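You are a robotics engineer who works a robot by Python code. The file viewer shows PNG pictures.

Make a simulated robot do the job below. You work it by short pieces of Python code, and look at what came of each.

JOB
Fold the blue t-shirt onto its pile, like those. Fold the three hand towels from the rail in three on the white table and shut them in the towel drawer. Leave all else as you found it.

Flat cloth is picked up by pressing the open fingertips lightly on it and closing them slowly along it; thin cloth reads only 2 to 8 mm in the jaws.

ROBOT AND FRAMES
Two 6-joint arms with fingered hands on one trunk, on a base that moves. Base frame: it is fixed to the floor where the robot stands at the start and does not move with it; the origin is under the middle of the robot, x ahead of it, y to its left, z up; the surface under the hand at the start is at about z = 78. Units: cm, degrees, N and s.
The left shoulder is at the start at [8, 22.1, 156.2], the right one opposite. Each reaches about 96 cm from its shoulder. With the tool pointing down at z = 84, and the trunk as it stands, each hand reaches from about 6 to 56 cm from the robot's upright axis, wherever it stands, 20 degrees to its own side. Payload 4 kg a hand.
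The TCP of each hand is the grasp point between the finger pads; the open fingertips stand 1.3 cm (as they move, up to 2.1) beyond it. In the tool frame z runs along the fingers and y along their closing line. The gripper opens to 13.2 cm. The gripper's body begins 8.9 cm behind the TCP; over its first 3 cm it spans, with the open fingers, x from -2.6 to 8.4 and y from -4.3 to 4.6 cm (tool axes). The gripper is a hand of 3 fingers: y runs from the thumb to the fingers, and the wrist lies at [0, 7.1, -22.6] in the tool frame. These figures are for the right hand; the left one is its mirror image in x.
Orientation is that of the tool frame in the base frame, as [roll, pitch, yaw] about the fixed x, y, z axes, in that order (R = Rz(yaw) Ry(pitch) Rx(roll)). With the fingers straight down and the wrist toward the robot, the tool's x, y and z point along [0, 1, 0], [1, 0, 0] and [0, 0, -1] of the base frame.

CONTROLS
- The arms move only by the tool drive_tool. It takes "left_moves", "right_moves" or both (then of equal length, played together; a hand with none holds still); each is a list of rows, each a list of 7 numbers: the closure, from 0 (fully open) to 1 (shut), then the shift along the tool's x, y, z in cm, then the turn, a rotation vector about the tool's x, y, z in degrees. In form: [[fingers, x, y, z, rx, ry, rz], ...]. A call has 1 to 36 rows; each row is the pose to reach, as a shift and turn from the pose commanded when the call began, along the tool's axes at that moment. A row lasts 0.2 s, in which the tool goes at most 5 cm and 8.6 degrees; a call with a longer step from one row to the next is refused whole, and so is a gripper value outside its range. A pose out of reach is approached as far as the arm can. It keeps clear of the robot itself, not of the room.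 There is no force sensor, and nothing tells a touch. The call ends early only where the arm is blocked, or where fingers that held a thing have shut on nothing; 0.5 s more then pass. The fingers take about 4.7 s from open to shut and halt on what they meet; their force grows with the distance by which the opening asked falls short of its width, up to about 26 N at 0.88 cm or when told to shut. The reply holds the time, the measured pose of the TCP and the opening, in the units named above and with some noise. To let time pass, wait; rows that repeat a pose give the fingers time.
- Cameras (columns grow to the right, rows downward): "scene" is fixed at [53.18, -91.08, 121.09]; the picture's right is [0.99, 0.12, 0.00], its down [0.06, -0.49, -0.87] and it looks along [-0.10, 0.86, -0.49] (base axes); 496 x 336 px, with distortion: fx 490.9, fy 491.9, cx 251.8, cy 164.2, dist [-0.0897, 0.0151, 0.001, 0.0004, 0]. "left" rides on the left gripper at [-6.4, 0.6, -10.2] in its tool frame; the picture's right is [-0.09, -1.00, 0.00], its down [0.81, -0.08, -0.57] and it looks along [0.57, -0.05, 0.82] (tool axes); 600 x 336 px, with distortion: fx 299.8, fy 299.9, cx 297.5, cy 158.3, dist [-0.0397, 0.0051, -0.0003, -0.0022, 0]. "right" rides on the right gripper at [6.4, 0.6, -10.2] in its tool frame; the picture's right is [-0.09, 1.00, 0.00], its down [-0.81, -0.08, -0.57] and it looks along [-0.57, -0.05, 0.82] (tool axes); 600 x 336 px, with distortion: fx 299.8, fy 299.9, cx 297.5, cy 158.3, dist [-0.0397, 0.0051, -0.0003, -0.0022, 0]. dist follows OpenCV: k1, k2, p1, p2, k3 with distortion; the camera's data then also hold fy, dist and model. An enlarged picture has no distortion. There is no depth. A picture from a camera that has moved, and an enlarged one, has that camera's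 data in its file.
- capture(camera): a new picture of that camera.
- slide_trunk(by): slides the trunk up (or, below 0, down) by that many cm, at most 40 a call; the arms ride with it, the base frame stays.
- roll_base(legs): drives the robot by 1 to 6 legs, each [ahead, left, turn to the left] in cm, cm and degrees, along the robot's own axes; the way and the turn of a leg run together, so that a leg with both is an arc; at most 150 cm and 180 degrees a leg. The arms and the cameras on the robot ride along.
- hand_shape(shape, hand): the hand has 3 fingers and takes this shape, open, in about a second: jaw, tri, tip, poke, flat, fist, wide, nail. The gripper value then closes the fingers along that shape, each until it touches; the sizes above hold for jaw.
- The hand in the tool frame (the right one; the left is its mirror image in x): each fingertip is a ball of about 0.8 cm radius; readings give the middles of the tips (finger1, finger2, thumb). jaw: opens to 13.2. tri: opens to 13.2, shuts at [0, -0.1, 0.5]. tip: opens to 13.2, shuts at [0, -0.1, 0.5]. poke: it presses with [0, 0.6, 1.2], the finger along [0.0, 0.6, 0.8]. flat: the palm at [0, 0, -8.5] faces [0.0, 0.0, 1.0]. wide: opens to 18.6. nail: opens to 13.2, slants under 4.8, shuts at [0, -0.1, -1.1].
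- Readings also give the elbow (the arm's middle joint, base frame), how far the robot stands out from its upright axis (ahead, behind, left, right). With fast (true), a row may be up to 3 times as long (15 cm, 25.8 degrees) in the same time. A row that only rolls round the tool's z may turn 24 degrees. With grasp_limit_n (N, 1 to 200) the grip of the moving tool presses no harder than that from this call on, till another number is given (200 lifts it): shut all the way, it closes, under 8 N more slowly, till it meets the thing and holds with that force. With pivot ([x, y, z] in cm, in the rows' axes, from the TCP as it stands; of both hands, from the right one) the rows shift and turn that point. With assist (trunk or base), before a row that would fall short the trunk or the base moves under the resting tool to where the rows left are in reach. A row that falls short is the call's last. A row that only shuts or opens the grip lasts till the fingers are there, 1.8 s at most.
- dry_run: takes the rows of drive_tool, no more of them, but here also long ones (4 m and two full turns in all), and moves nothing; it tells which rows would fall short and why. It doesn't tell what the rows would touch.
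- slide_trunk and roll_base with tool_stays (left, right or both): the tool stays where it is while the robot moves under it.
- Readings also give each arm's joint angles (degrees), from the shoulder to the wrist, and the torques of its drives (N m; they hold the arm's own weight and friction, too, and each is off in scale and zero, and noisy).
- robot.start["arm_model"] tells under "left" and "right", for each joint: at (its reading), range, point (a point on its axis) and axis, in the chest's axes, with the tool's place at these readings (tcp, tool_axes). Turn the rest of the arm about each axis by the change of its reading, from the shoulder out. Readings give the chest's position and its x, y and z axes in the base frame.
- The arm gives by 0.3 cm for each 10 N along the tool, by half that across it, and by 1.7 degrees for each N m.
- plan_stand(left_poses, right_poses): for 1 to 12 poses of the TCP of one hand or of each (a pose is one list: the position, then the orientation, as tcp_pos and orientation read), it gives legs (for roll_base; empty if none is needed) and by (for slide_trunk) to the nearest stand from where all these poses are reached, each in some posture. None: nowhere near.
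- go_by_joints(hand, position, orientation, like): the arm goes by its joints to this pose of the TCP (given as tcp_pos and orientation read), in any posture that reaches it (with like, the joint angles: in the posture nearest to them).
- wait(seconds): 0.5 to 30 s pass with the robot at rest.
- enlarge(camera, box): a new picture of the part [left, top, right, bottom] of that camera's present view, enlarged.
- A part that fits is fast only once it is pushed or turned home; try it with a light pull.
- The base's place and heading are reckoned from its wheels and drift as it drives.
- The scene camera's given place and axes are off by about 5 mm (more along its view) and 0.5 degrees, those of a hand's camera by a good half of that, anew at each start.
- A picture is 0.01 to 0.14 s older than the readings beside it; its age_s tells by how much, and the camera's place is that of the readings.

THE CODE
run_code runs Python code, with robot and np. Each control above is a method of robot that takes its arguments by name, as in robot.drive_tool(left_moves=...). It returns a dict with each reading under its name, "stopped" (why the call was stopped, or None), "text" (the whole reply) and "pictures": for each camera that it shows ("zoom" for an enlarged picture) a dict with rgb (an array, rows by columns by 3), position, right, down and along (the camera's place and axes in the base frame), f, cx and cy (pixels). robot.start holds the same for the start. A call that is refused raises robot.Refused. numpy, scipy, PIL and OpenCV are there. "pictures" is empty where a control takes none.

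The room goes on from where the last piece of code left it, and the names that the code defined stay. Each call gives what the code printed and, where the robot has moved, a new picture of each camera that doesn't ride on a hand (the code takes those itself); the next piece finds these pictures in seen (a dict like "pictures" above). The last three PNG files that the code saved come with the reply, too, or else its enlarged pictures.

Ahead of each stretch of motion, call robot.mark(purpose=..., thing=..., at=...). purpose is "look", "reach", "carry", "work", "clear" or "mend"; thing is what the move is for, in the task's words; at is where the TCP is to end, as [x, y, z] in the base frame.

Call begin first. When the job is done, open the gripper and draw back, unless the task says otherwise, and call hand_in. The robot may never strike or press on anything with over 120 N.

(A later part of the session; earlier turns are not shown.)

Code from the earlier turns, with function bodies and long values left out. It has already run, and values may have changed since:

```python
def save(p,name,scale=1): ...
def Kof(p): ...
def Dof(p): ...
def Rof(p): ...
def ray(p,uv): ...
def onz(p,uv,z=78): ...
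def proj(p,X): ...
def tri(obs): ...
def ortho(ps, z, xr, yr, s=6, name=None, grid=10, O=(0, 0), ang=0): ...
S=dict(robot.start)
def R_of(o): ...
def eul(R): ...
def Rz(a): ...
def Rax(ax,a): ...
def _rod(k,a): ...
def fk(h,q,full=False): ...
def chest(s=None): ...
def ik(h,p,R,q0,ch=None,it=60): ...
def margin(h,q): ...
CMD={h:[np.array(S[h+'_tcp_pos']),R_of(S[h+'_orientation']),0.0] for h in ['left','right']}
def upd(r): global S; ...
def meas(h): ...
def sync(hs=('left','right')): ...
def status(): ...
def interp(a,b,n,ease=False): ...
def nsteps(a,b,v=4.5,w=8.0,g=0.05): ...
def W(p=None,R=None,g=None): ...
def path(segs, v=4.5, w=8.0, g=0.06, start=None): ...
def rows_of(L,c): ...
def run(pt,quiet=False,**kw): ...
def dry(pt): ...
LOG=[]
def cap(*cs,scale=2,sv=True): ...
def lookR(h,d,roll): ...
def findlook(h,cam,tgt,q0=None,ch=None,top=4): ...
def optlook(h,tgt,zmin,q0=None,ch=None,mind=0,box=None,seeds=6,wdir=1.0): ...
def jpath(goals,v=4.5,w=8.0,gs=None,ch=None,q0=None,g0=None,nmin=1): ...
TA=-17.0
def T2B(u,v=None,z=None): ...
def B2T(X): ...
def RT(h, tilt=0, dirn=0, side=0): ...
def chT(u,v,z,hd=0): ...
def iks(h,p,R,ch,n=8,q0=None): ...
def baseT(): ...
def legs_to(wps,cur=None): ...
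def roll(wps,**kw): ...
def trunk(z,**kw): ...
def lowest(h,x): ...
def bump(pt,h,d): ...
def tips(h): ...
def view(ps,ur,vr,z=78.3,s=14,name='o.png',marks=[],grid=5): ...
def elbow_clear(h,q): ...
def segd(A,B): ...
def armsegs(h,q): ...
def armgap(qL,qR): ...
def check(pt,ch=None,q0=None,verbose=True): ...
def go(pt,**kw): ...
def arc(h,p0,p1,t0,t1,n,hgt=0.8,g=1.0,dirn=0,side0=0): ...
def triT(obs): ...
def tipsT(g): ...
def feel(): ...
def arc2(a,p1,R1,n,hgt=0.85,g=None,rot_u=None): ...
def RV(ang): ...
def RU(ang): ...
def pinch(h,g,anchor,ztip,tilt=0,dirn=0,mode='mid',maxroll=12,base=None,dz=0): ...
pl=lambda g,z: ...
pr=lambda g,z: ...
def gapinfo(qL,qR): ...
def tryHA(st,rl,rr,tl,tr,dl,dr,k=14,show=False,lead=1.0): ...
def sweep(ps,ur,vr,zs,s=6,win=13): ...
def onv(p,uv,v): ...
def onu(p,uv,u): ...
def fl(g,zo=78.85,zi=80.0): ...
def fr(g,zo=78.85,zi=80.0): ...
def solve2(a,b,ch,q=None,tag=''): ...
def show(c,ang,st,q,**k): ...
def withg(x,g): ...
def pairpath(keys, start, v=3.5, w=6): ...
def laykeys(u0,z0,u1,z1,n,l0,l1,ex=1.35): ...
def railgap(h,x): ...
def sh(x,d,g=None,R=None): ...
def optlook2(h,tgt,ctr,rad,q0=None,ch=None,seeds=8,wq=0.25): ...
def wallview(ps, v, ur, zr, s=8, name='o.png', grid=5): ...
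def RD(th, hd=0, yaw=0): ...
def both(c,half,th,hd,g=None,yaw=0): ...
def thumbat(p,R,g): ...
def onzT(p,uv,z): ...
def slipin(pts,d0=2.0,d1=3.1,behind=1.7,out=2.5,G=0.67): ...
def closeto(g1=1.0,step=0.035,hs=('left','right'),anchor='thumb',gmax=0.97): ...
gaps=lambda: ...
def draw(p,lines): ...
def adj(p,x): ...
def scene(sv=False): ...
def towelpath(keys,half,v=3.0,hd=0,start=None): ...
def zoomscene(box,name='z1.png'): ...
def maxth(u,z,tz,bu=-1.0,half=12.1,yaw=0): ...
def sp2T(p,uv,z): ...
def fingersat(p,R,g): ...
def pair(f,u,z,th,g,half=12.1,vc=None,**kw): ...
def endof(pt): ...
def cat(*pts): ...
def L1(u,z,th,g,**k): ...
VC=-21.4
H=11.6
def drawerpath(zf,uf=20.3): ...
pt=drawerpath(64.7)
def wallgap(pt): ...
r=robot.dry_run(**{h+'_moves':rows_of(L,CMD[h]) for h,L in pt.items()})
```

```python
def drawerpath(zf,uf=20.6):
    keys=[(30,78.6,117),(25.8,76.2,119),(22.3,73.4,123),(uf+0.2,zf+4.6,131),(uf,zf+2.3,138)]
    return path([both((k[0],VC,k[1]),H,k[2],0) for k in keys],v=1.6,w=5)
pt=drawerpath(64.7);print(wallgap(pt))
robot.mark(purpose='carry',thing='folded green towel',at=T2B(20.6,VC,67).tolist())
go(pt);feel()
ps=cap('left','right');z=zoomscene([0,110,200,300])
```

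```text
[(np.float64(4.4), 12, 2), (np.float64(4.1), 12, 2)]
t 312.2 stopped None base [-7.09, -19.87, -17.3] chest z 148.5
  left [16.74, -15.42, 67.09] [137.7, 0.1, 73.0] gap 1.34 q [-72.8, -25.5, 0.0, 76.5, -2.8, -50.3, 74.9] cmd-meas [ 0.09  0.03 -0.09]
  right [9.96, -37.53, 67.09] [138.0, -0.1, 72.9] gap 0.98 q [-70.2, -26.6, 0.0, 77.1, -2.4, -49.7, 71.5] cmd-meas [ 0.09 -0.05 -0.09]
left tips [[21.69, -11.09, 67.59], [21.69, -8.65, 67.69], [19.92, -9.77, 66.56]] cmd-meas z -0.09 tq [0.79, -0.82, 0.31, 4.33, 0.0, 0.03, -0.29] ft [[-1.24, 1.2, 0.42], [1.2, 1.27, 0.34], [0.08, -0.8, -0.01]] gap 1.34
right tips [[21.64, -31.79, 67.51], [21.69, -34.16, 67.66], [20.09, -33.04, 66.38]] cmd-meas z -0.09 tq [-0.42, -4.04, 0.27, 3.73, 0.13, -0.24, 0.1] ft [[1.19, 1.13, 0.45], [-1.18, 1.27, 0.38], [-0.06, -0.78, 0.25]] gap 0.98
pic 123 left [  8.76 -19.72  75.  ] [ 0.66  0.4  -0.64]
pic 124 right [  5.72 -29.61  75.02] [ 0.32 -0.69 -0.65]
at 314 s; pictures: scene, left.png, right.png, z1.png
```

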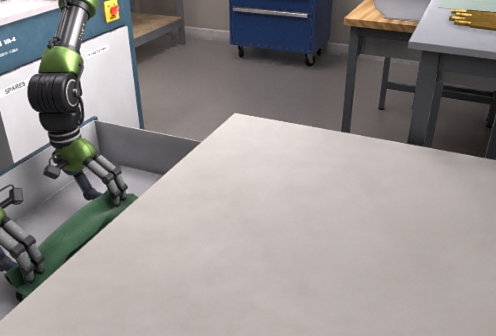

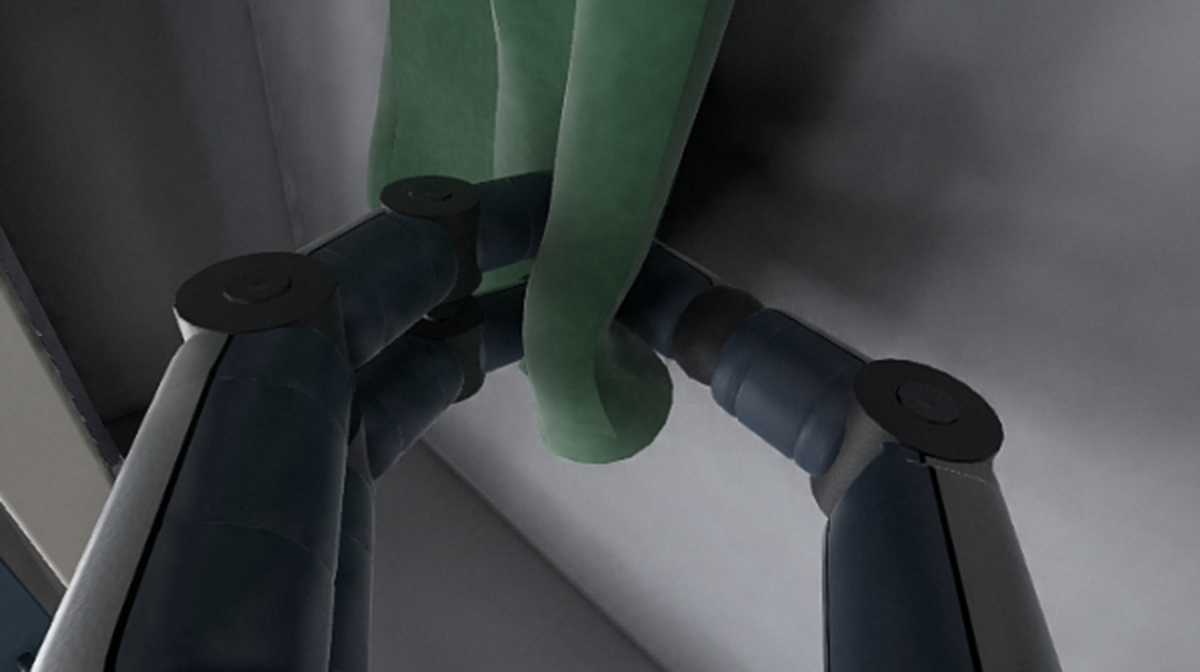

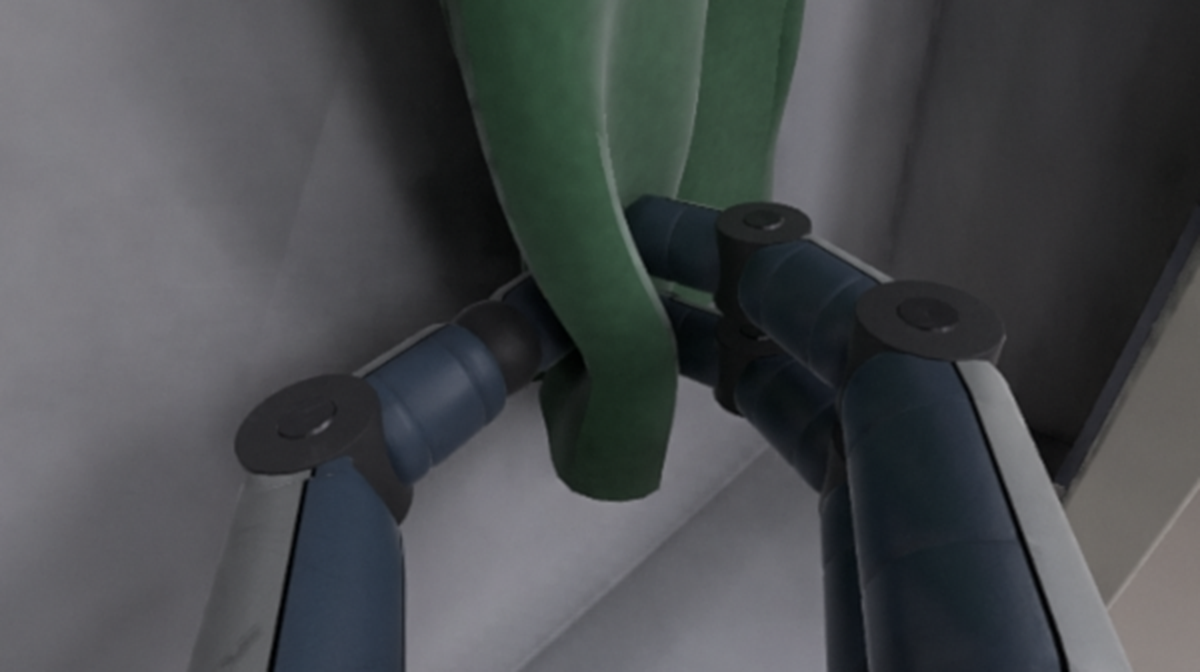

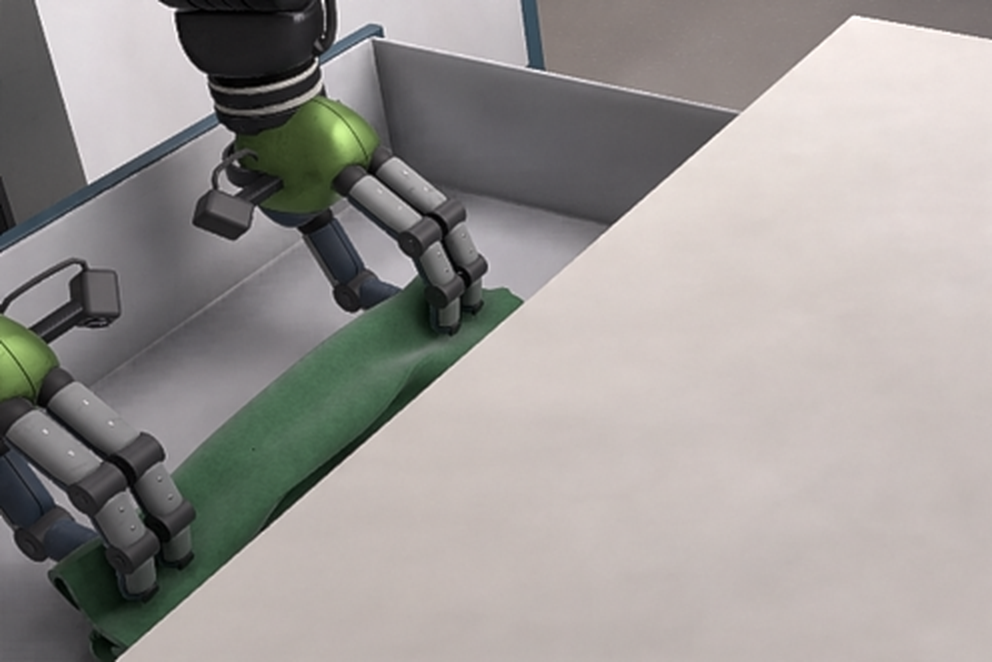

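```python
for nm,p,uv in [('L far',ps[0],(369,185)),('L far2',ps[0],(388,10)),('L flap end',ps[0],(394,150)),('L ridge',ps[0],(495,150)),('R far',ps[1],(774,190)),('R far2',ps[1],(803,10)),('R ridge',ps[1],(690,150))]:
    print(nm,[sp2T(p,uv,z_).tolist() for z_ in (65,66,67)])
print('back wall foot',sp2T(ps[0],(290,200),64.7),sp2T(ps[1],(900,200),64.7))
z=zoomscene([0,240,80,320]);
z2=robot.enlarge(camera='right',box=[230,0,470,270])['pictures']['zoom'];save(z2,'z2.png',2)
```

```text
L far [[[32.9, -7.2, 65.0]], [[31.1, -8.1, 66.0]], [[29.2, -9.1, 67.0]]]
L far2 [[[30.7, -13.3, 65.0]], [[29.0, -13.6, 66.0]], [[27.4, -13.9, 67.0]]]
L flap end [[[31.0, -9.1, 65.0]], [[29.4, -9.8, 66.0]], [[27.7, -10.5, 67.0]]]
L ridge [[[26.1, -10.6, 65.0]], [[24.9, -11.2, 66.0]], [[23.7, -11.8, 67.0]]]
R far [[[29.8, -34.8, 65.0]], [[28.3, -34.0, 66.0]], [[26.7, -33.2, 67.0]]]
R far2 [[[30.6, -29.6, 65.0]], [[29.0, -29.3, 66.0]], [[27.3, -29.0, 67.0]]]
R ridge [[[25.8, -32.2, 65.0]], [[24.6, -31.7, 66.0]], [[23.4, -31.1, 67.0]]]
back wall foot [[41.1 -3.6 64.7]] [[ 40.9 -39.3  64.7]]
at 317 s; pictures: z1.png, z2.png
```

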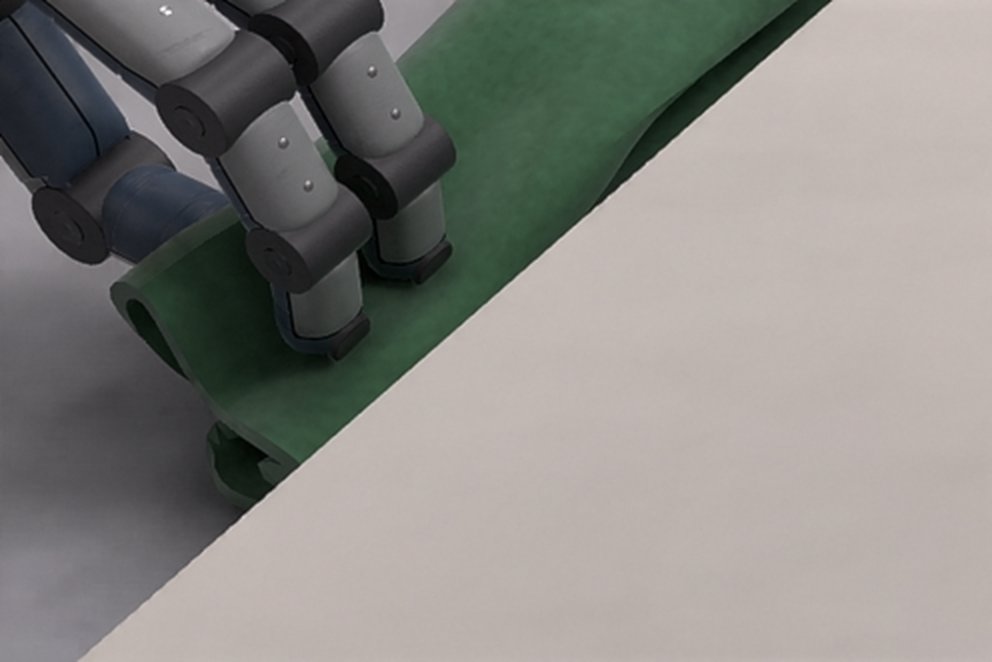

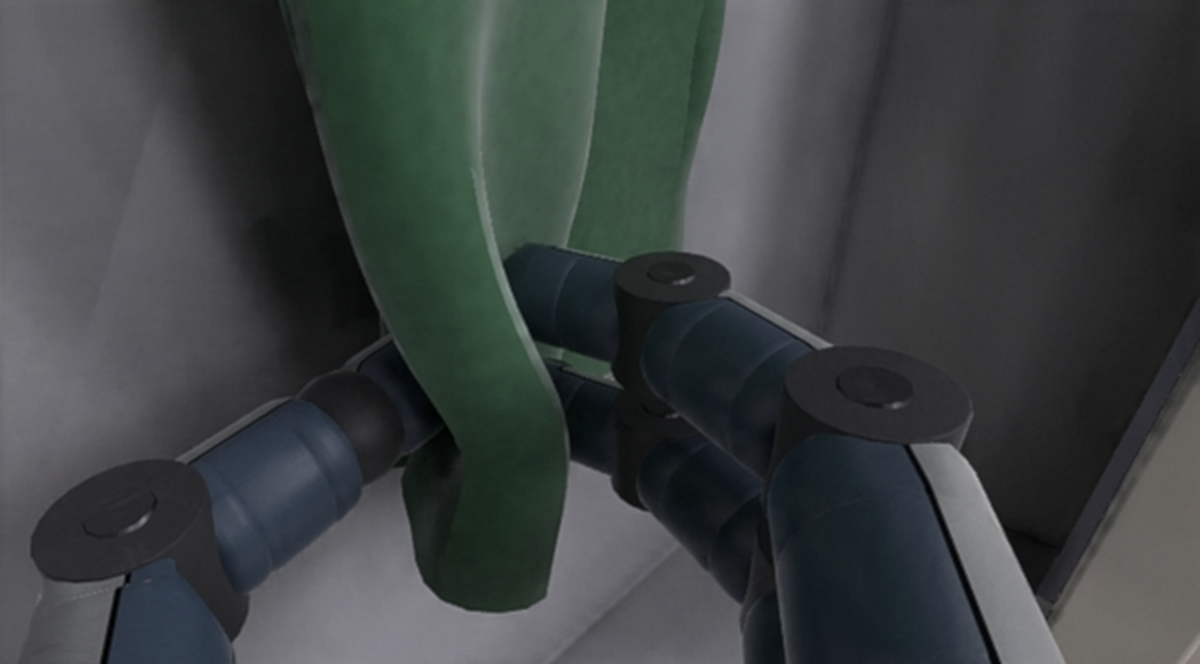

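```python
pt=path([both((18.5,VC,68.2),H,142,0),both((15.8,VC,67.6),H,147,0),both((15.4,VC,67.0),H,148,0)],v=1.0,w=5)
print(wallgap(pt));check(pt)
robot.mark(purpose='carry',thing='folded green towel',at=T2B(15.4,VC,67).tolist())
go(pt);feel()
ps=cap('left','right');z=zoomscene([0,130,160,310])
```

```text
[(np.float64(1.6), 6, 2), (np.float64(1.3), 6, 2)]
left rows 7 err 0.02 margin 30 maxstep 3 column 16.2 lowest joint z 89 end q [-77. -27.   0.  80.  10. -55.  72.] bad []
right rows 7 err 0.02 margin 32 maxstep 2 column 16.3 lowest joint z 89 end q [-75. -28.   0.  81.  10. -55.  69.] bad []
arm gap 5.4
t 319.2 stopped None base [-7.09, -19.87, -17.3] chest z 148.5
  left [11.85, -13.95, 67.08] [147.8, 0.3, 72.9] gap 1.32 q [-78.7, -27.5, 0.0, 80.7, 9.4, -54.8, 73.5] cmd-meas [ 0.01  0.08 -0.08]
  right [4.99, -36.14, 67.05] [148.0, -0.2, 72.9] gap 0.97 q [-76.8, -28.7, 0.0, 81.1, 9.6, -54.6, 70.9] cmd-meas [ 0.09  0.08 -0.05]
left tips [[16.65, -11.12, 67.37], [16.57, -8.66, 67.34], [14.78, -9.89, 66.59]] cmd-meas z -0.08 tq [1.51, -1.39, 0.69, 4.82, 0.09, 0.1, -0.27] ft [[-1.24, 1.2, 0.42], [1.22, 1.12, 0.39], [-0.01, -0.8, 0.08]] gap 1.32
right tips [[16.54, -31.91, 67.27], [16.54, -34.29, 67.24], [14.81, -33.16, 66.42]] cmd-meas z -0.05 tq [0.03, -3.73, -0.26, 4.46, 0.12, -0.09, 0.08] ft [[1.19, 1.13, 0.45], [-1.19, 1.12, 0.47], [-0.06, -0.78, 0.25]] gap 0.97
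pic 125 left [  5.29 -18.65  76.01] [ 0.54  0.43 -0.72]
pic 126 right [  2.2  -28.67  75.96] [ 0.2  -0.66 -0.72]
at 319 s; pictures: scene, left.png, right.png, z1.png
```

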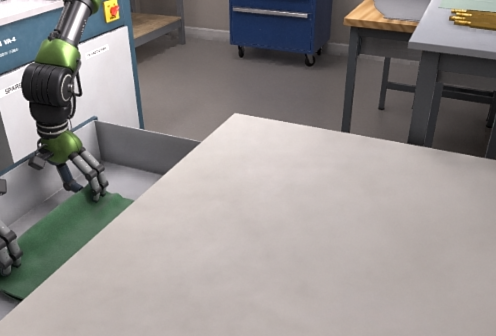

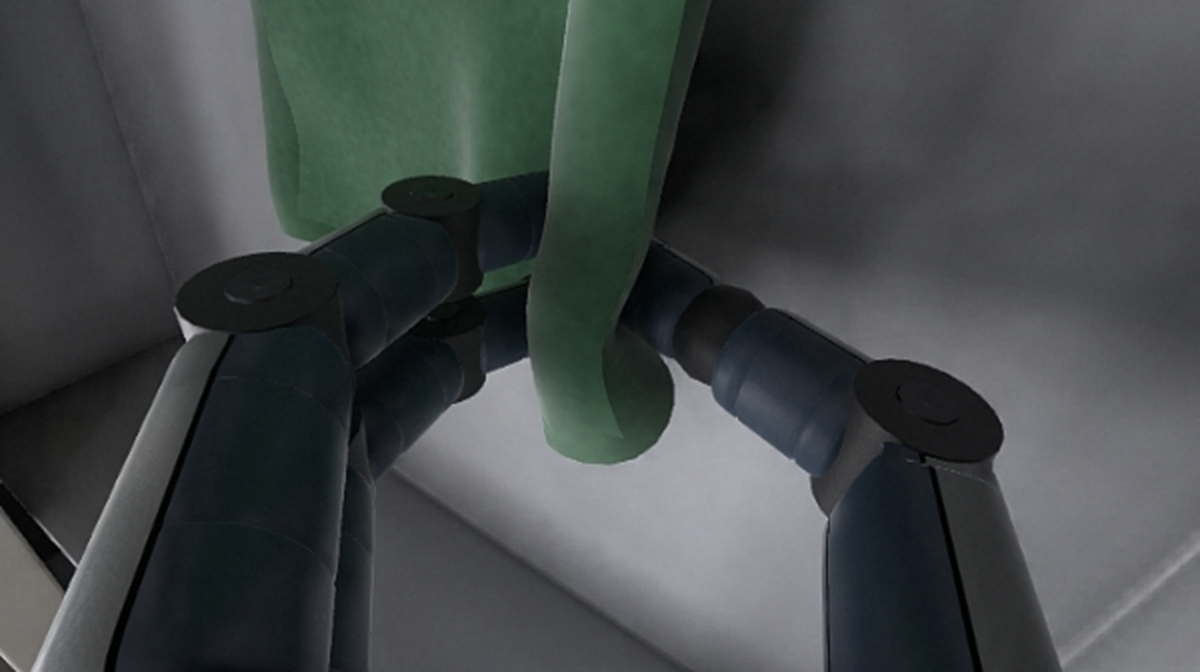

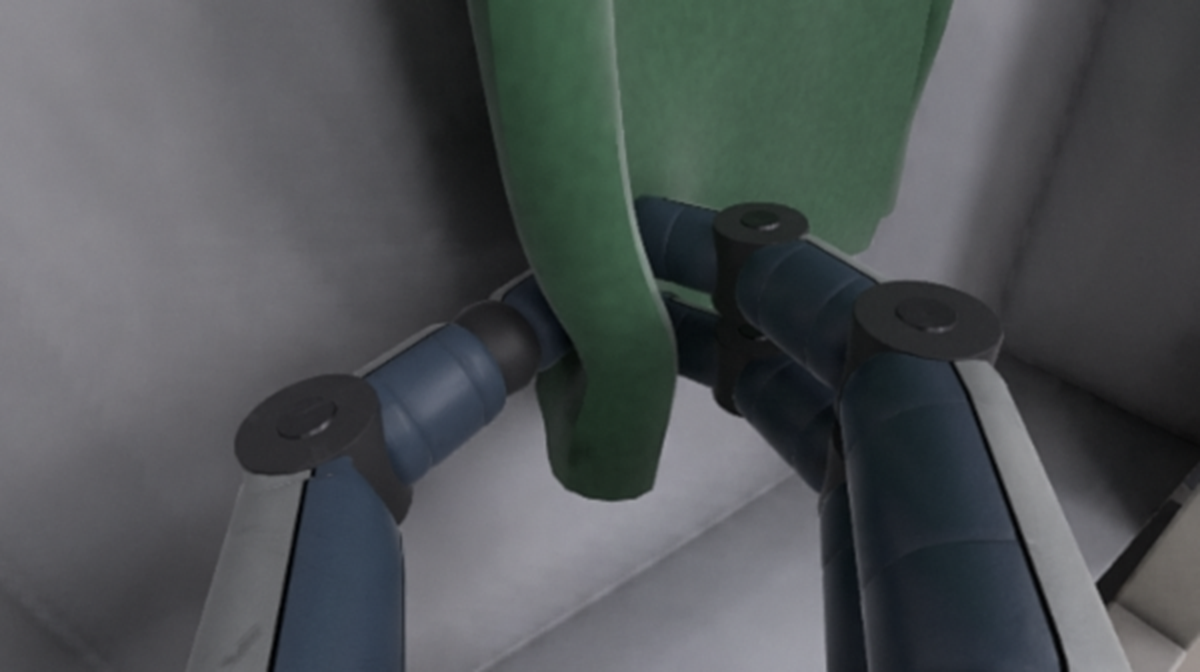

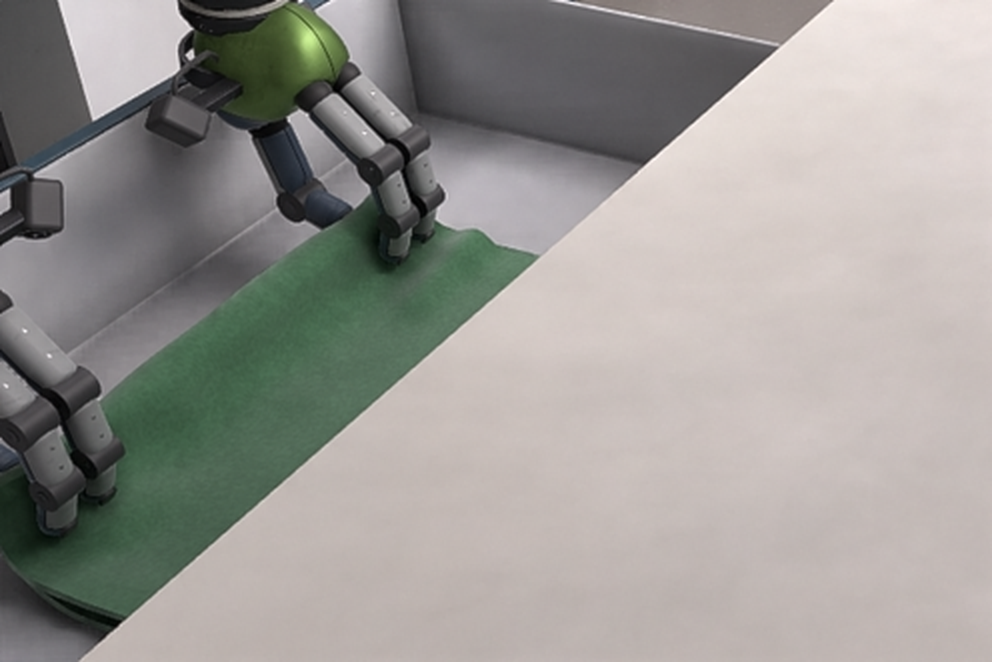

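```python
for nm,p,uv in [('L far',ps[0],(277,220)),('L far2',ps[0],(253,10)),('R far',ps[1],(892,208)),('R far2',ps[1],(950,10))]:
    print(nm,[sp2T(p,uv,z_).tolist() for z_ in (65.5,66)])
robot.mark(purpose='clear',thing='folded green towel',at=T2B(16,VC,82).tolist())
pt=path([pair(thumbat,14.6,66.2,150,0.8,half=H),pair(thumbat,12.6,66.1,158,0.67,half=H+4.6,v=1.3),pair(thumbat,12.6,71,156,0.67,half=H+4.8,v=2.5),pair(thumbat,15,80,140,0.67,half=H+4.0,v=4)],g=0.05)
print(wallgap(pt));check(pt)
go(pt);feel()
ps=cap('left','right');z=zoomscene([0,130,160,310])
```

```text
L far [[[29.0, -6.3, 65.5]], [[28.1, -6.8, 66.0]]]
L far2 [[[27.9, -13.1, 65.5]], [[27.1, -13.2, 66.0]]]
R far [[[27.5, -35.9, 65.5]], [[26.7, -35.4, 66.0]]]
R far2 [[[28.5, -30.1, 65.5]], [[27.6, -30.0, 66.0]]]
[(np.float64(1.9), 0, 2), (np.float64(1.6), 0, 2)]
left rows 13 err 0.02 margin 21 maxstep 14 column 15.7 lowest joint z 90 end q [-81. -45.   0. 115.   0. -70.  81.] bad []
right rows 13 err 0.02 margin 20 maxstep 16 column 16.0 lowest joint z 90 end q [-78. -46.   0. 115.   0. -69.  77.] bad []
arm gap 5.4
t 322.7 stopped None base [-7.09, -19.87, -17.3] chest z 148.5
  left [14.58, -10.59, 82.3] [140.0, 0.2, 73.1] gap 4.33 q [-83.8, -45.0, 0.0, 115.2, 0.0, -70.0, 84.2] cmd-meas [ 0.07  0.05 -0.06]
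  right [5.36, -40.39, 82.3] [140.0, -0.2, 73.1] gap 4.22 q [-81.9, -46.6, 0.0, 115.5, 0.0, -68.6, 81.5] cmd-meas [ 0.17  0.01 -0.06]
left tips [[19.77, -7.08, 83.85], [19.62, -4.67, 83.79], [14.9, -5.9, 79.97]] cmd-meas z -0.06 tq [-0.1, -4.69, 1.15, 6.77, -0.19, 0.12, -0.32] ft [[-1.23, 3.09, 0.57], [1.18, 2.94, 0.52], [-0.02, -3.14, 0.41]] gap 4.33
right tips [[19.44, -35.84, 83.78], [19.57, -38.32, 83.84], [14.78, -37.07, 79.98]] cmd-meas z -0.06 tq [-0.9, -7.74, 0.2, 5.83, -0.28, 0.11, 0.1] ft [[1.22, 2.87, 0.48], [-1.26, 3.01, 0.51], [-0.02, -3.14, 0.39]] gap 4.22
pic 127 left [  6.9  -14.99  90.48] [ 0.63  0.41 -0.66]
pic 128 right [  1.39 -32.6   90.45] [ 0.3  -0.69 -0.66]
at 323 s; pictures: scene, left.png, right.png, z1.png
```

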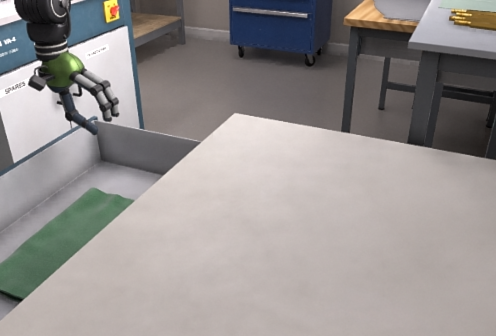

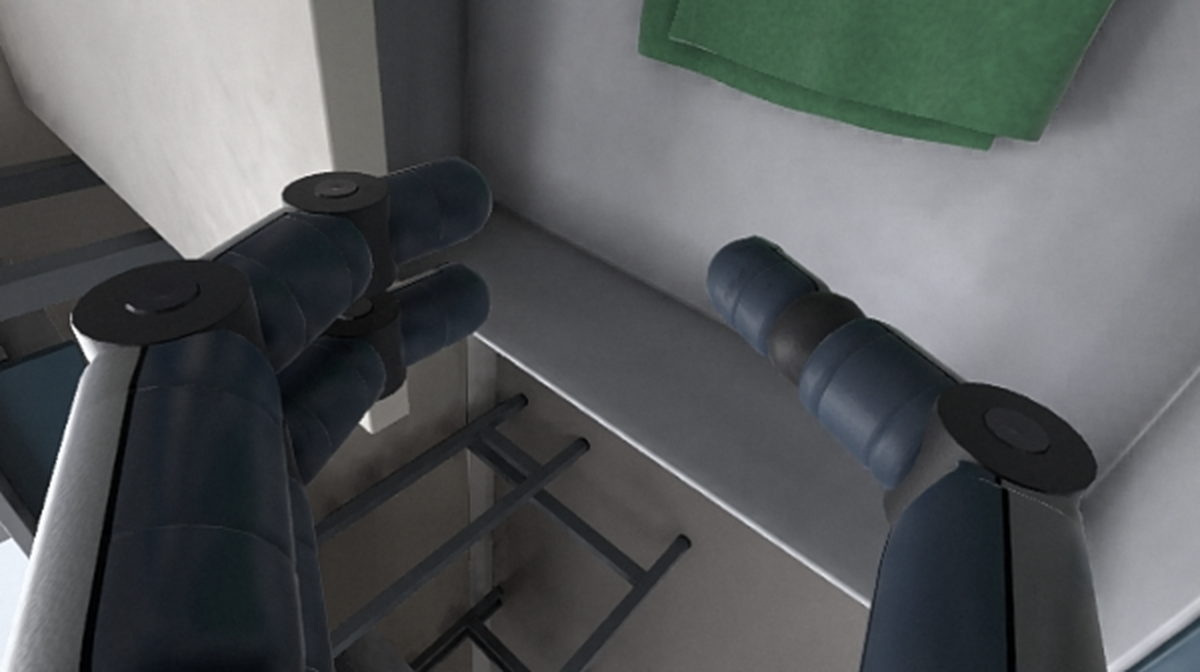

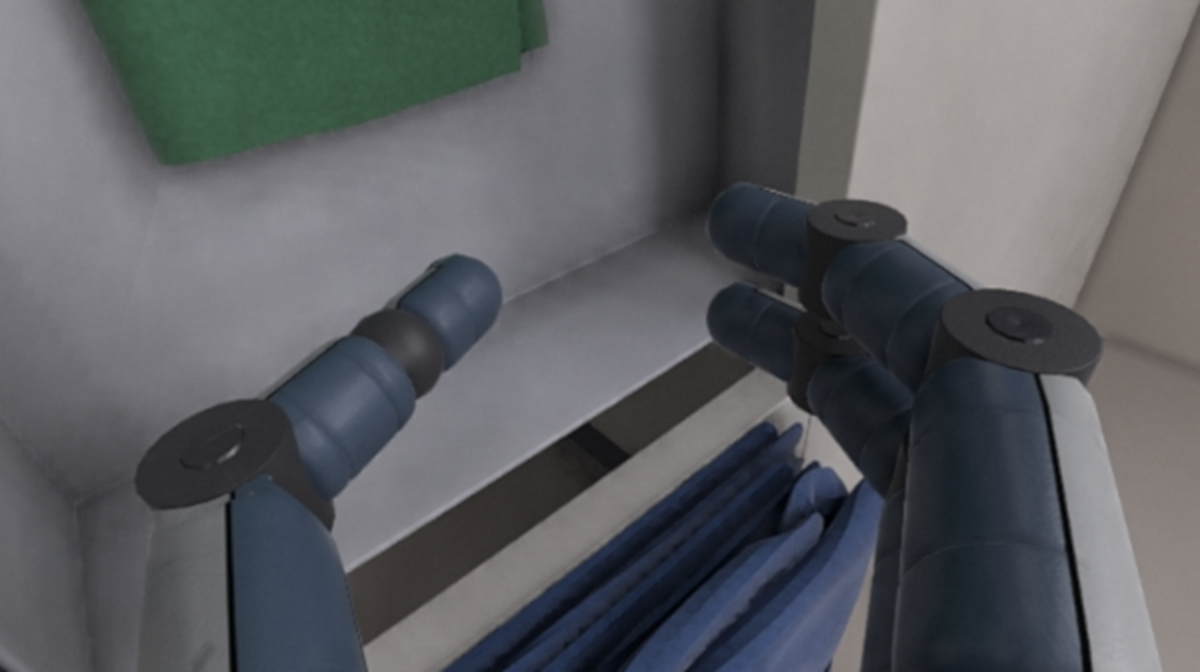

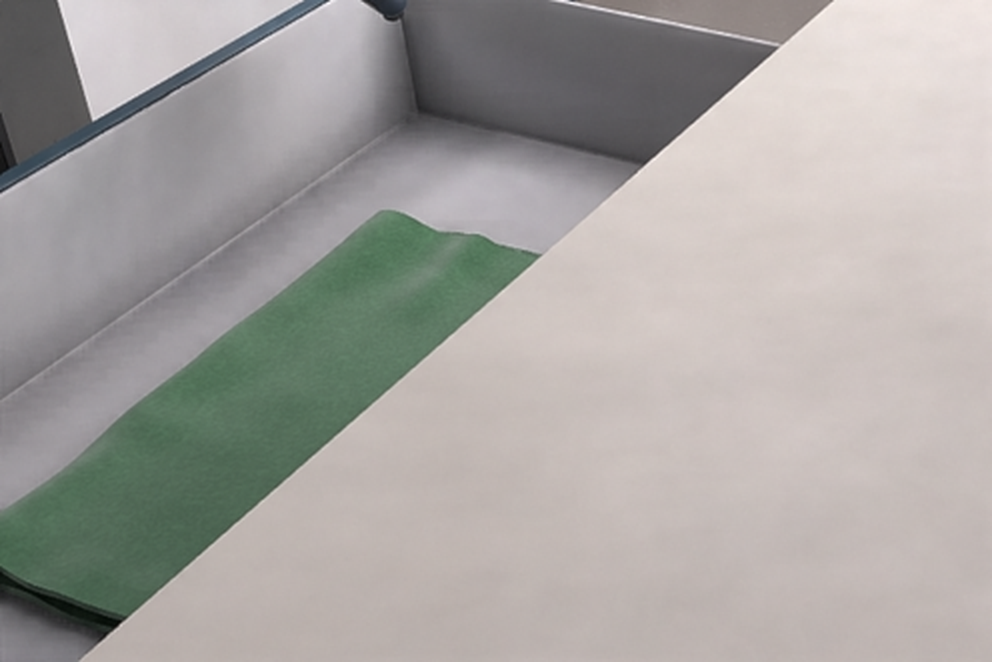

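```python
for nm,p,uv in [('L far',ps[0],(641,55)),('L near',ps[0],(1038,140)),('R far',ps[1],(548,42)),('R near',ps[1],(165,163))]:
    print(nm,sp2T(p,uv,65.6))
print({k:v for k,v in S.items() if 'elbow' in k or 'out' in k})
tgt=[T2B(-90,-50,85),T2B(-60,-78,115)]
for i,(c,p) in enumerate(LOG):
    if c=='scene':continue
    vis=[]
    for t in tgt:
        d=t-np.array(p['position']);
        if d@np.array(p['along'])>0:
            uv=proj(p,t[None])[0];vis.append(bool(0<uv[0]<600 and 0<uv[1]<336))
        else: vis.append(False)
    if any(vis): print(i,c,B2T(np.array(p['position'])).round(0),vis)
```

```text
L far [[28.2 -6.5 65.6]]
L near [[11.6 -7.4 65.6]]
R far [[ 28.2 -35.9  65.6]]
R near [[ 11.7 -36.6  65.6]]
{'left_elbow': [11.8, 22.4, 119.3], 'right_elbow': [-16.5, -65.4, 120.0], 'stands out': [29.0, 29.0, 53.0, 54.0], "left joints allow a turn about the tool's z of": [70.0, -30.0], "right joints allow a turn about the tool's z of": [30.0, -70.0], 'right hand out of reach, approached as far as the arm can': "row 3 (row 3: the arm would meet the robot's body; short by 1.2 cm and 1.0 degrees)"}
38 left [73.  4. 87.] [True, False]
41 left [75.  5. 87.] [True, False]
78 right [-23. -47. 107.] [False, True]
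86 right [-35. -48.  94.] [False, True]
88 right [-31. -61. 100.] [False, True]
90 right [-31. -65. 105.] [False, True]
92 right [-31. -67. 103.] [False, True]
at 323 s; pictures: none, as the robot has not moved
```

```python
save(LOG[78][1],'a.png',2);save(LOG[86][1],'b.png',2);save(LOG[38][1],'c.png',2)
for i in range(70,98): print(i,LOG[i][0],B2T(np.array(LOG[i][1]['position'])).round(0),(Rz(-TA)@np.array(LOG[i][1]['along'])).round(2))
```

```text
70 right [ 38. -72. 130.] [ 0.29  0.09 -0.95]
71 left [ 33. -57. 125.] [ 0.54  0.12 -0.83]
72 right [ 34. -75. 126.] [ 0.42  0.07 -0.91]
73 left [ -5. -56.  94.] [ 0.7   0.05 -0.71]
74 right [ -3. -74.  96.] [ 0.51  0.   -0.86]
75 left [ -4. -51. 111.] [ 0.49  0.08 -0.87]
76 right [ -2. -73. 112.] [ 0.36 -0.02 -0.93]
77 left [ -2. -32. 101.] [ 0.75  0.27 -0.61]
78 right [-23. -47. 107.] [-0.6  -0.65 -0.46]
79 left [-22. -31.  74.] [ 0.76  0.22 -0.61]
80 right [-45. -44.  80.] [-0.64 -0.61 -0.46]
81 left [ 14. -27.  69.] [ 0.8   0.57 -0.17]
82 left [ 25. -28.  69.] [ 0.81  0.57 -0.11]
83 left [ -3. -28.  69.] [ 0.81  0.57 -0.11]
84 left [-10. -28.  69.] [ 0.81  0.57 -0.11]
85 left [-23. -48.  94.] [ 0.57 -0.72  0.39]
86 right [-35. -48.  94.] [-0.58 -0.72  0.39]
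87 left [-22. -61. 100.] [ 0.57 -0.7   0.43]
88 right [-31. -61. 100.] [-0.57 -0.69  0.44]
89 left [-22. -65. 105.] [ 0.58 -0.61  0.55]
90 right [-31. -65. 105.] [-0.57 -0.61  0.55]
91 left [-22. -66. 104.] [ 0.58 -0.61  0.55]
92 right [-31. -67. 103.] [-0.57 -0.61  0.55]
93 left [-22. -32. 143.] [ 0.56 -0.73  0.39]
94 right [-32. -31. 143.] [-0.59 -0.71  0.39]
95 scene [ 77. -72. 121.] [-0.35  0.8  -0.49]
96 left [ 54. -15. 105.] [ 0.49  0.57 -0.66]
97 right [ 54. -27. 105.] [ 0.48 -0.58 -0.66]
at 323 s; pictures: a.png, b.png, c.png
```

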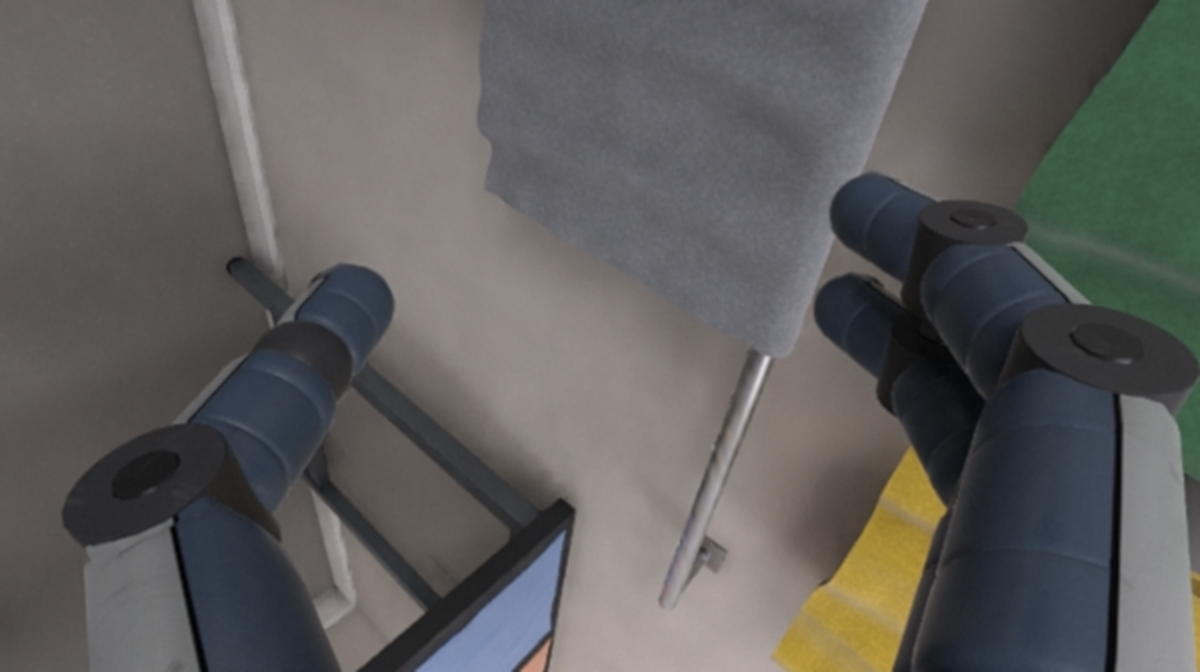

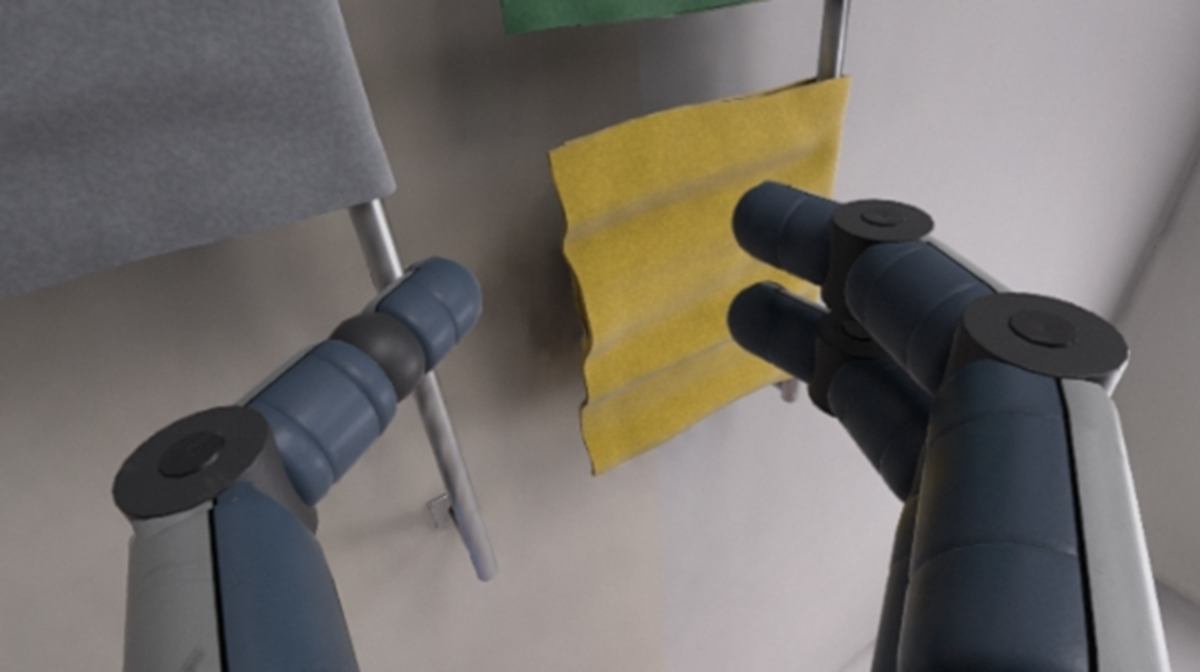

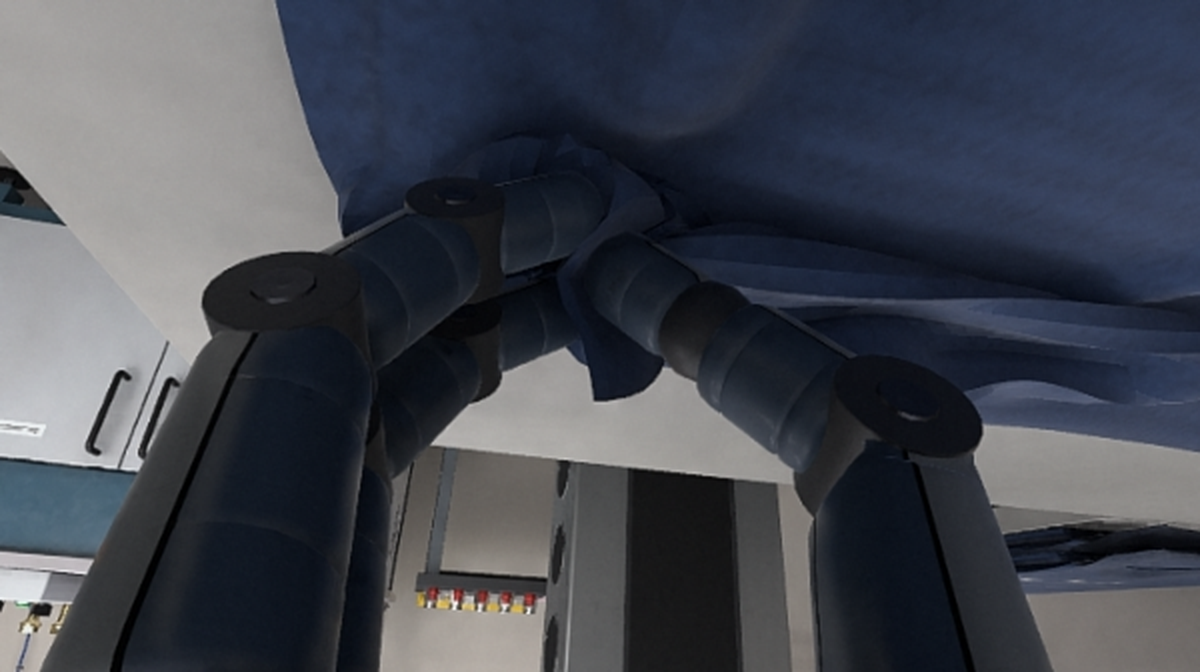

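```python
tgt=[T2B(-92,-15,90),T2B(-92,-35,90),T2B(-92,0,90)]
for i,(c,p) in enumerate(LOG):
    vis=[]
    for t in tgt:
        d=t-np.array(p['position']);
        if d@np.array(p['along'])>0:
            uv=proj(p,t[None])[0];vis.append(uv.round(0).tolist() if (0<uv[0]<600 and 0<uv[1]<336) else None)
        else: vis.append(None)
    if any(vis): print(i,c,B2T(np.array(p['position'])).round(0),vis)
ch=chT(-57,-9,135,-90)
s=both((-60.8,-57,103),11.7,58,-90,0.6)
seed=np.array([-25,-25,0,110,-70,-30,70.])
qq=solve2(s['left'],s['right'],ch,{'left':seed,'right':seed})
for h in qq: print(h,B2T(fk(h,qq[h],True)[2]@ch[1].T+ch[0]).round(0).tolist())
```

```text
38 left [73.  4. 87.] [[249.0, 314.0], [289.0, 316.0], [218.0, 312.0]]
39 right [ 79. -49.  90.] [[553.0, 164.0], [589.0, 127.0], [528.0, 188.0]]
41 left [75.  5. 87.] [[250.0, 314.0], [290.0, 316.0], [220.0, 312.0]]
42 right [ 82. -48.  91.] [None, None, [593.0, 233.0]]
 [-39. -25.   0. 117. -75. -40.  77.] 0.0 col 17 [-22. -31.   0. 120. -69. -23.  71.] 0.0 col 14 (np.float64(5.6), 'cam', 'cam')
left [[-35.0, -17.0, 145.0], [-35.0, -17.0, 135.0], [-27.0, -7.0, 99.0], [-34.0, -16.0, 96.0], [-49.0, -34.0, 97.0], [-49.0, -41.0, 96.0]]
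right [[-79.0, -17.0, 145.0], [-79.0, -17.0, 135.0], [-85.0, -2.0, 101.0], [-81.0, -13.0, 97.0], [-73.0, -34.0, 97.0], [-73.0, -41.0, 96.0]]
at 323 s; pictures: none, as the robot has not moved
```

```python
for bu,bv,hd,tz in [(-48,-15,-90,136),(-45,-14,-100,136),(-52,-16,-90,136)]:
    print('base',bu,bv,hd)
    ch=chT(bu,bv,tz,hd);q={'left':seed,'right':seed}
    for k in [(-60,103,58),(-72,106,54),(-80,111,50),(-75,113,44),(-68.5,125,58)]:
        s=both((-60.8,k[0],k[1]),11.7,k[2],-90,0.6)
        q=solve2(s['left'],s['right'],ch,q,str(k))
```

```text
base -48 -15 -90
(-60, 103, 58) [-58. -17.   0. 110. -79. -59.  82.] 0.0 col 17 [   9.  -37.    0.  122. -110.    9.  109.] 0.0 col 7 (np.float64(5.6), 'cam', 'cam')
(-72, 106, 54) [-41.  -5.   0. 101. -76. -42.  76.] 0.0 col 17 [   5.  -18.    0.  113. -153.   10.  153.] 0.0 col 11 (np.float64(5.6), 'cam', 'cam')
(-80, 111, 50) [-33.   6.   0.  95. -74. -35.  70.] 0.0 col 17 [   3.   -4.    0.  106. -164.   13.  164.] 0.0 col 17 (np.float64(5.6), 'cam', 'cam')
(-75, 113, 44) [-36.   1.   0. 100. -84. -36.  79.] 0.0 col 17 [   4.  -10.    0.  112. -146.    7.  147.] 0.0 col 15 (np.float64(5.6), 'cam', 'cam')
(-68.5, 125, 58) [-45.   1.   0. 132. -51. -65.  35.] 0.0 col 17 [   6.  -14.    0.  146. -164.   51.  172.] 3.3 col 13 (np.float64(4.3), 'cam', 'cam')
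base -45 -14 -100
(-60, 103, 58) [-55. -18.   0. 110. -80. -65.  83.] 0.0 col 17 [  2. -29.   0. 118.  58. -14. -59.] 0.0 col 9 (np.float64(5.6), 'cam', 'cam')
(-72, 106, 54) [-35.  -7.   0. 103. -78. -46.  77.] 0.0 col 17 [ -3. -10.   0. 106.  35. -13. -35.] 0.0 col 15 (np.float64(5.6), 'cam', 'cam')
(-80, 111, 50) [-27.   4.   0.  98. -75. -38.  71.] 0.0 col 17 [ -4.   3.   0.  98.  27. -13. -26.] 0.0 col 17 (np.float64(5.6), 'cam', 'cam')
(-75, 113, 44) [-30.  -1.   0. 103. -85. -40.  79.] 0.0 col 17 [ -4.  -3.   0. 104.  48.  -9. -47.] 0.0 col 17 (np.float64(5.6), 'cam', 'cam')
(-68.5, 125, 58) [-40.  -0.   0. 133. -55. -69.  37.] 0.0 col 17 [ -2.  -5.   0. 138.  11. -52.  -8.] 0.0 col 17 (np.float64(5.6), 'cam', 'cam')
base -52 -16 -90
(-60, 103, 58) [-55. -23.   0. 115. -79. -56.  83.] 0.0 col 17 [ -8. -39.   0. 123. -75.  -8.  76.] 0.0 col 12 (np.float64(5.6), 'cam', 'cam')
(-72, 106, 54) [-36. -10.   0. 106. -75. -38.  74.] 0.0 col 17 [ -4. -19.   0. 114. -26. -10.  26.] 0.0 col 12 (np.float64(5.6), 'cam', 'cam')
(-80, 111, 50) [-29.   1.   0. 100. -70. -31.  67.] 0.0 col 17 [ -3.  -6.   0. 108. -14. -13.  14.] 0.0 col 17 (np.float64(5.6), 'cam', 'cam')
(-75, 113, 44) [-32.  -4.   0. 105. -82. -32.  77.] 0.0 col 17 [ -4. -12.   0. 113. -33.  -7.  32.] 0.0 col 14 (np.float64(5.6), 'cam', 'cam')
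(-68.5, 125, 58) [-41.  -4.   0. 137. -47. -63.  32.] 0.0 col 17 [ -5. -15.   0. 147.  -6. -50.   5.] 0.4 col 13 (np.float64(5.6), 'cam', 'cam')
at 323 s; pictures: none, as the robot has not moved
```

```python
def both2(uc,v,z,half,th,hd,g=None):
    return {'left':[T2B(uc+half,v,z),RD(th,hd),g],'right':[T2B(uc-half,v,z),RD(th,hd),g]}
for bu,bv,hd,tz,hh in [(-49,-13,-100,137,-90),(-49,-13,-100,137,-96)]:
    print('base',bu,bv,hd,hh)
    ch=chT(bu,bv,tz,hd);q={'left':seed,'right':seed}
    for k in [(-62,103,58),(-72,106,54),(-80,111,50),(-75,113,44),(-68.5,124,58)]:
        s=both2(-60.8,k[0],k[1],11.8,k[2],hh,0.6)
        q=solve2(s['left'],s['right'],ch,q,str(k))
```

```text
base -49 -13 -100 -90
(-62, 103, 58) [-44. -20.   0. 111. -80. -55.  84.] 0.0 col 17 [-10. -24.   0. 113.   2.  -7.  -2.] 0.0 col 12 (np.float64(5.8), 'cam', 'cam')
(-72, 106, 54) [-29. -10.   0. 104. -78. -40.  78.] 0.0 col 16 [-10.  -9.   0. 103.   2.  -9.  -2.] 0.0 col 16 (np.float64(5.8), 'cam', 'cam')
(-80, 111, 50) [-21.   1.   0.  99. -74. -32.  71.] 0.0 col 17 [-10.   5.   0.  95.   1. -10.  -1.] 0.0 col 17 (np.float64(5.8), 'cam', 'cam')
(-75, 113, 44) [-24.  -4.   0. 104. -86. -34.  81.] 0.0 col 17 [-10.  -1.   0. 101.   2.  -4.  -2.] 0.0 col 17 (np.float64(5.8), 'cam', 'cam')
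(-68.5, 124, 58) [-34.  -6.   0. 135. -51. -62.  37.] 0.0 col 17 [-10.  -6.   0. 135.   1. -47.  -0.] 0.0 col 17 (np.float64(5.8), 'cam', 'cam')
base -49 -13 -100 -96
(-62, 103, 58) [-41. -23.   0. 113. -79. -45.  82.] 0.0 col 17 [-16. -24.   0. 113. -58. -14.  59.] 0.0 col 13 (np.float64(5.9), 'cam', 'cam')
(-72, 106, 54) [-25. -12.   0. 106. -74. -30.  74.] 0.0 col 16 [-14.  -8.   0. 103. -48. -13.  48.] 0.0 col 16 (np.float64(6.0), 'cam', 'cam')
(-80, 111, 50) [-18.  -0.   0. 100. -66. -24.  64.] 0.0 col 17 [-13.   5.   0.  94. -44. -13.  43.] 0.0 col 17 (np.float64(6.0), 'cam', 'cam')
(-75, 113, 44) [-21.  -5.   0. 105. -82. -25.  79.] 0.0 col 17 [-13.  -1.   0. 101. -67. -10.  65.] 0.0 col 17 (np.float64(6.0), 'cam', 'cam')
(-68.5, 124, 58) [-30.  -8.   0. 137. -41. -57.  31.] 0.0 col 17 [-14.  -6.   0. 135. -14. -48.  11.] 0.0 col 17 (np.float64(6.0), 'cam', 'cam')
at 323 s; pictures: none, as the robot has not moved
```

```python
ch=chT(-48,-15.5,133,-100)
s=both2(-60.8,-63,103,11.9,56,-98,0.62)
qq=solve2(s['left'],s['right'],ch,{'left':seed,'right':seed})
pt=jpath(qq,gs={'left':0.62,'right':0.62})
check(pt)
print([B2T(x[0]).round(0).tolist() for x in pt['left']][::2])
robot.mark(purpose='reach',thing='yellow hand towel',at=T2B(-60.8,-63,103).tolist())
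r=go(pt)
if r and not r['stopped']:
    print(S['stands out'])
    roll([(-17,-19,-8),(-38,-15,-75),(-48,-15.5,-100)])
    trunk(133)
    feel();ps=cap('left','right')
```

```text
[-43. -25.   0. 119. -77. -46.  78.] 0.0 col 17 [-15. -26.   0. 120. -54. -16.  54.] 0.0 col 13 (np.float64(6.3), 'cam', 'cam')
left rows 13 err 0.00 margin 23 maxstep 6 column 16.1 lowest joint z 104 end q [-43. -25.   0. 119. -77. -46.  78.] bad []
right rows 13 err 0.01 margin 21 maxstep 9 column 13.0 lowest joint z 104 end q [-15. -26.   0. 120. -54. -16.  54.] bad []
arm gap -0.3
[[20.0, -8.0, 84.0], [26.0, -11.0, 88.0], [32.0, -13.0, 93.0], [36.0, -14.0, 99.0], [41.0, -14.0, 105.0], [44.0, -14.0, 112.0], [46.0, -13.0, 119.0]]
t 326.2 stopped None base [-7.09, -19.87, -17.3] chest z 148.5
  left [39.72, -26.09, 118.51] [55.9, 0.1, 74.5] gap 4.86 q [-43.6, -25.4, 0.0, 119.6, -77.7, -46.3, 78.5] cmd-meas [ 0.06  0.07 -0.01]
  right [36.64, -49.66, 118.53] [55.9, -0.1, 74.5] gap 4.87 q [-16.0, -27.1, 0.0, 120.7, -56.2, -17.0, 56.5] cmd-meas [ 0.12  0.04 -0.03]
[54.0, 29.0, 38.0, 32.0]
legs [[-16.1, 0.9, -7.7], [-19.5, -11.6, -67.0], [0.1, -10.1, -25.0]]
t 332.0 stopped None base [-49.72, -0.89, -117.2] chest z 148.5
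  left [-63.82, -45.88, 118.49] [56.0, 0.2, -25.4] gap 4.86 q [-43.5, -25.4, 0.0, 119.7, -77.7, -46.3, 78.5] cmd-meas [0. 0. 0.]
  right [-86.61, -38.8, 118.55] [55.9, 0.0, -25.2] gap 4.87 q [-16.0, -27.1, 0.0, 120.7, -56.0, -16.9, 56.4] cmd-meas [0. 0. 0.]
baseT [ -47.29  -15.39 -100.2 ]
t 334.4 stopped None base [-49.76, -0.87, -117.2] chest z 133.05
  left [-64.07, -45.74, 103.12] [55.9, 0.1, -25.4] gap 4.86 q [-43.5, -25.4, 0.0, 119.8, -77.6, -46.3, 78.4] cmd-meas [0. 0. 0.]
  right [-86.84, -38.66, 103.12] [55.9, -0.1, -25.2] gap 4.87 q [-16.0, -27.2, 0.0, 120.8, -55.9, -17.0, 56.3] cmd-meas [0. 0. 0.]
left tips [[-48.93, -61.0, 106.15], [-46.55, -61.24, 106.14], [-48.2, -64.64, 100.62]] cmd-meas z 0.00 tq [-0.37, 2.89, 1.44, 7.97, -0.57, 0.28, -0.22] ft [[-1.24, 3.24, 0.61], [1.15, 3.3, 0.52], [0.02, -3.3, 0.41]] gap 4.86
right tips [[-70.36, -61.06, 106.17], [-72.77, -60.89, 106.06], [-72.04, -64.57, 100.54]] cmd-meas z 0.00 tq [-0.77, -0.61, 0.3, 8.12, -0.14, 0.5, 0.02] ft [[1.19, 3.35, 0.48], [-1.22, 3.17, 0.57], [0.02, -3.39, 0.4]] gap 4.87
pic 129 left [-66.11 -35.13  97.92] [ 0.21 -0.89  0.41]
pic 130 right [-77.32 -33.52  97.88] [-0.82 -0.4   0.41]
at 334 s; pictures: scene, left.png, right.png
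```

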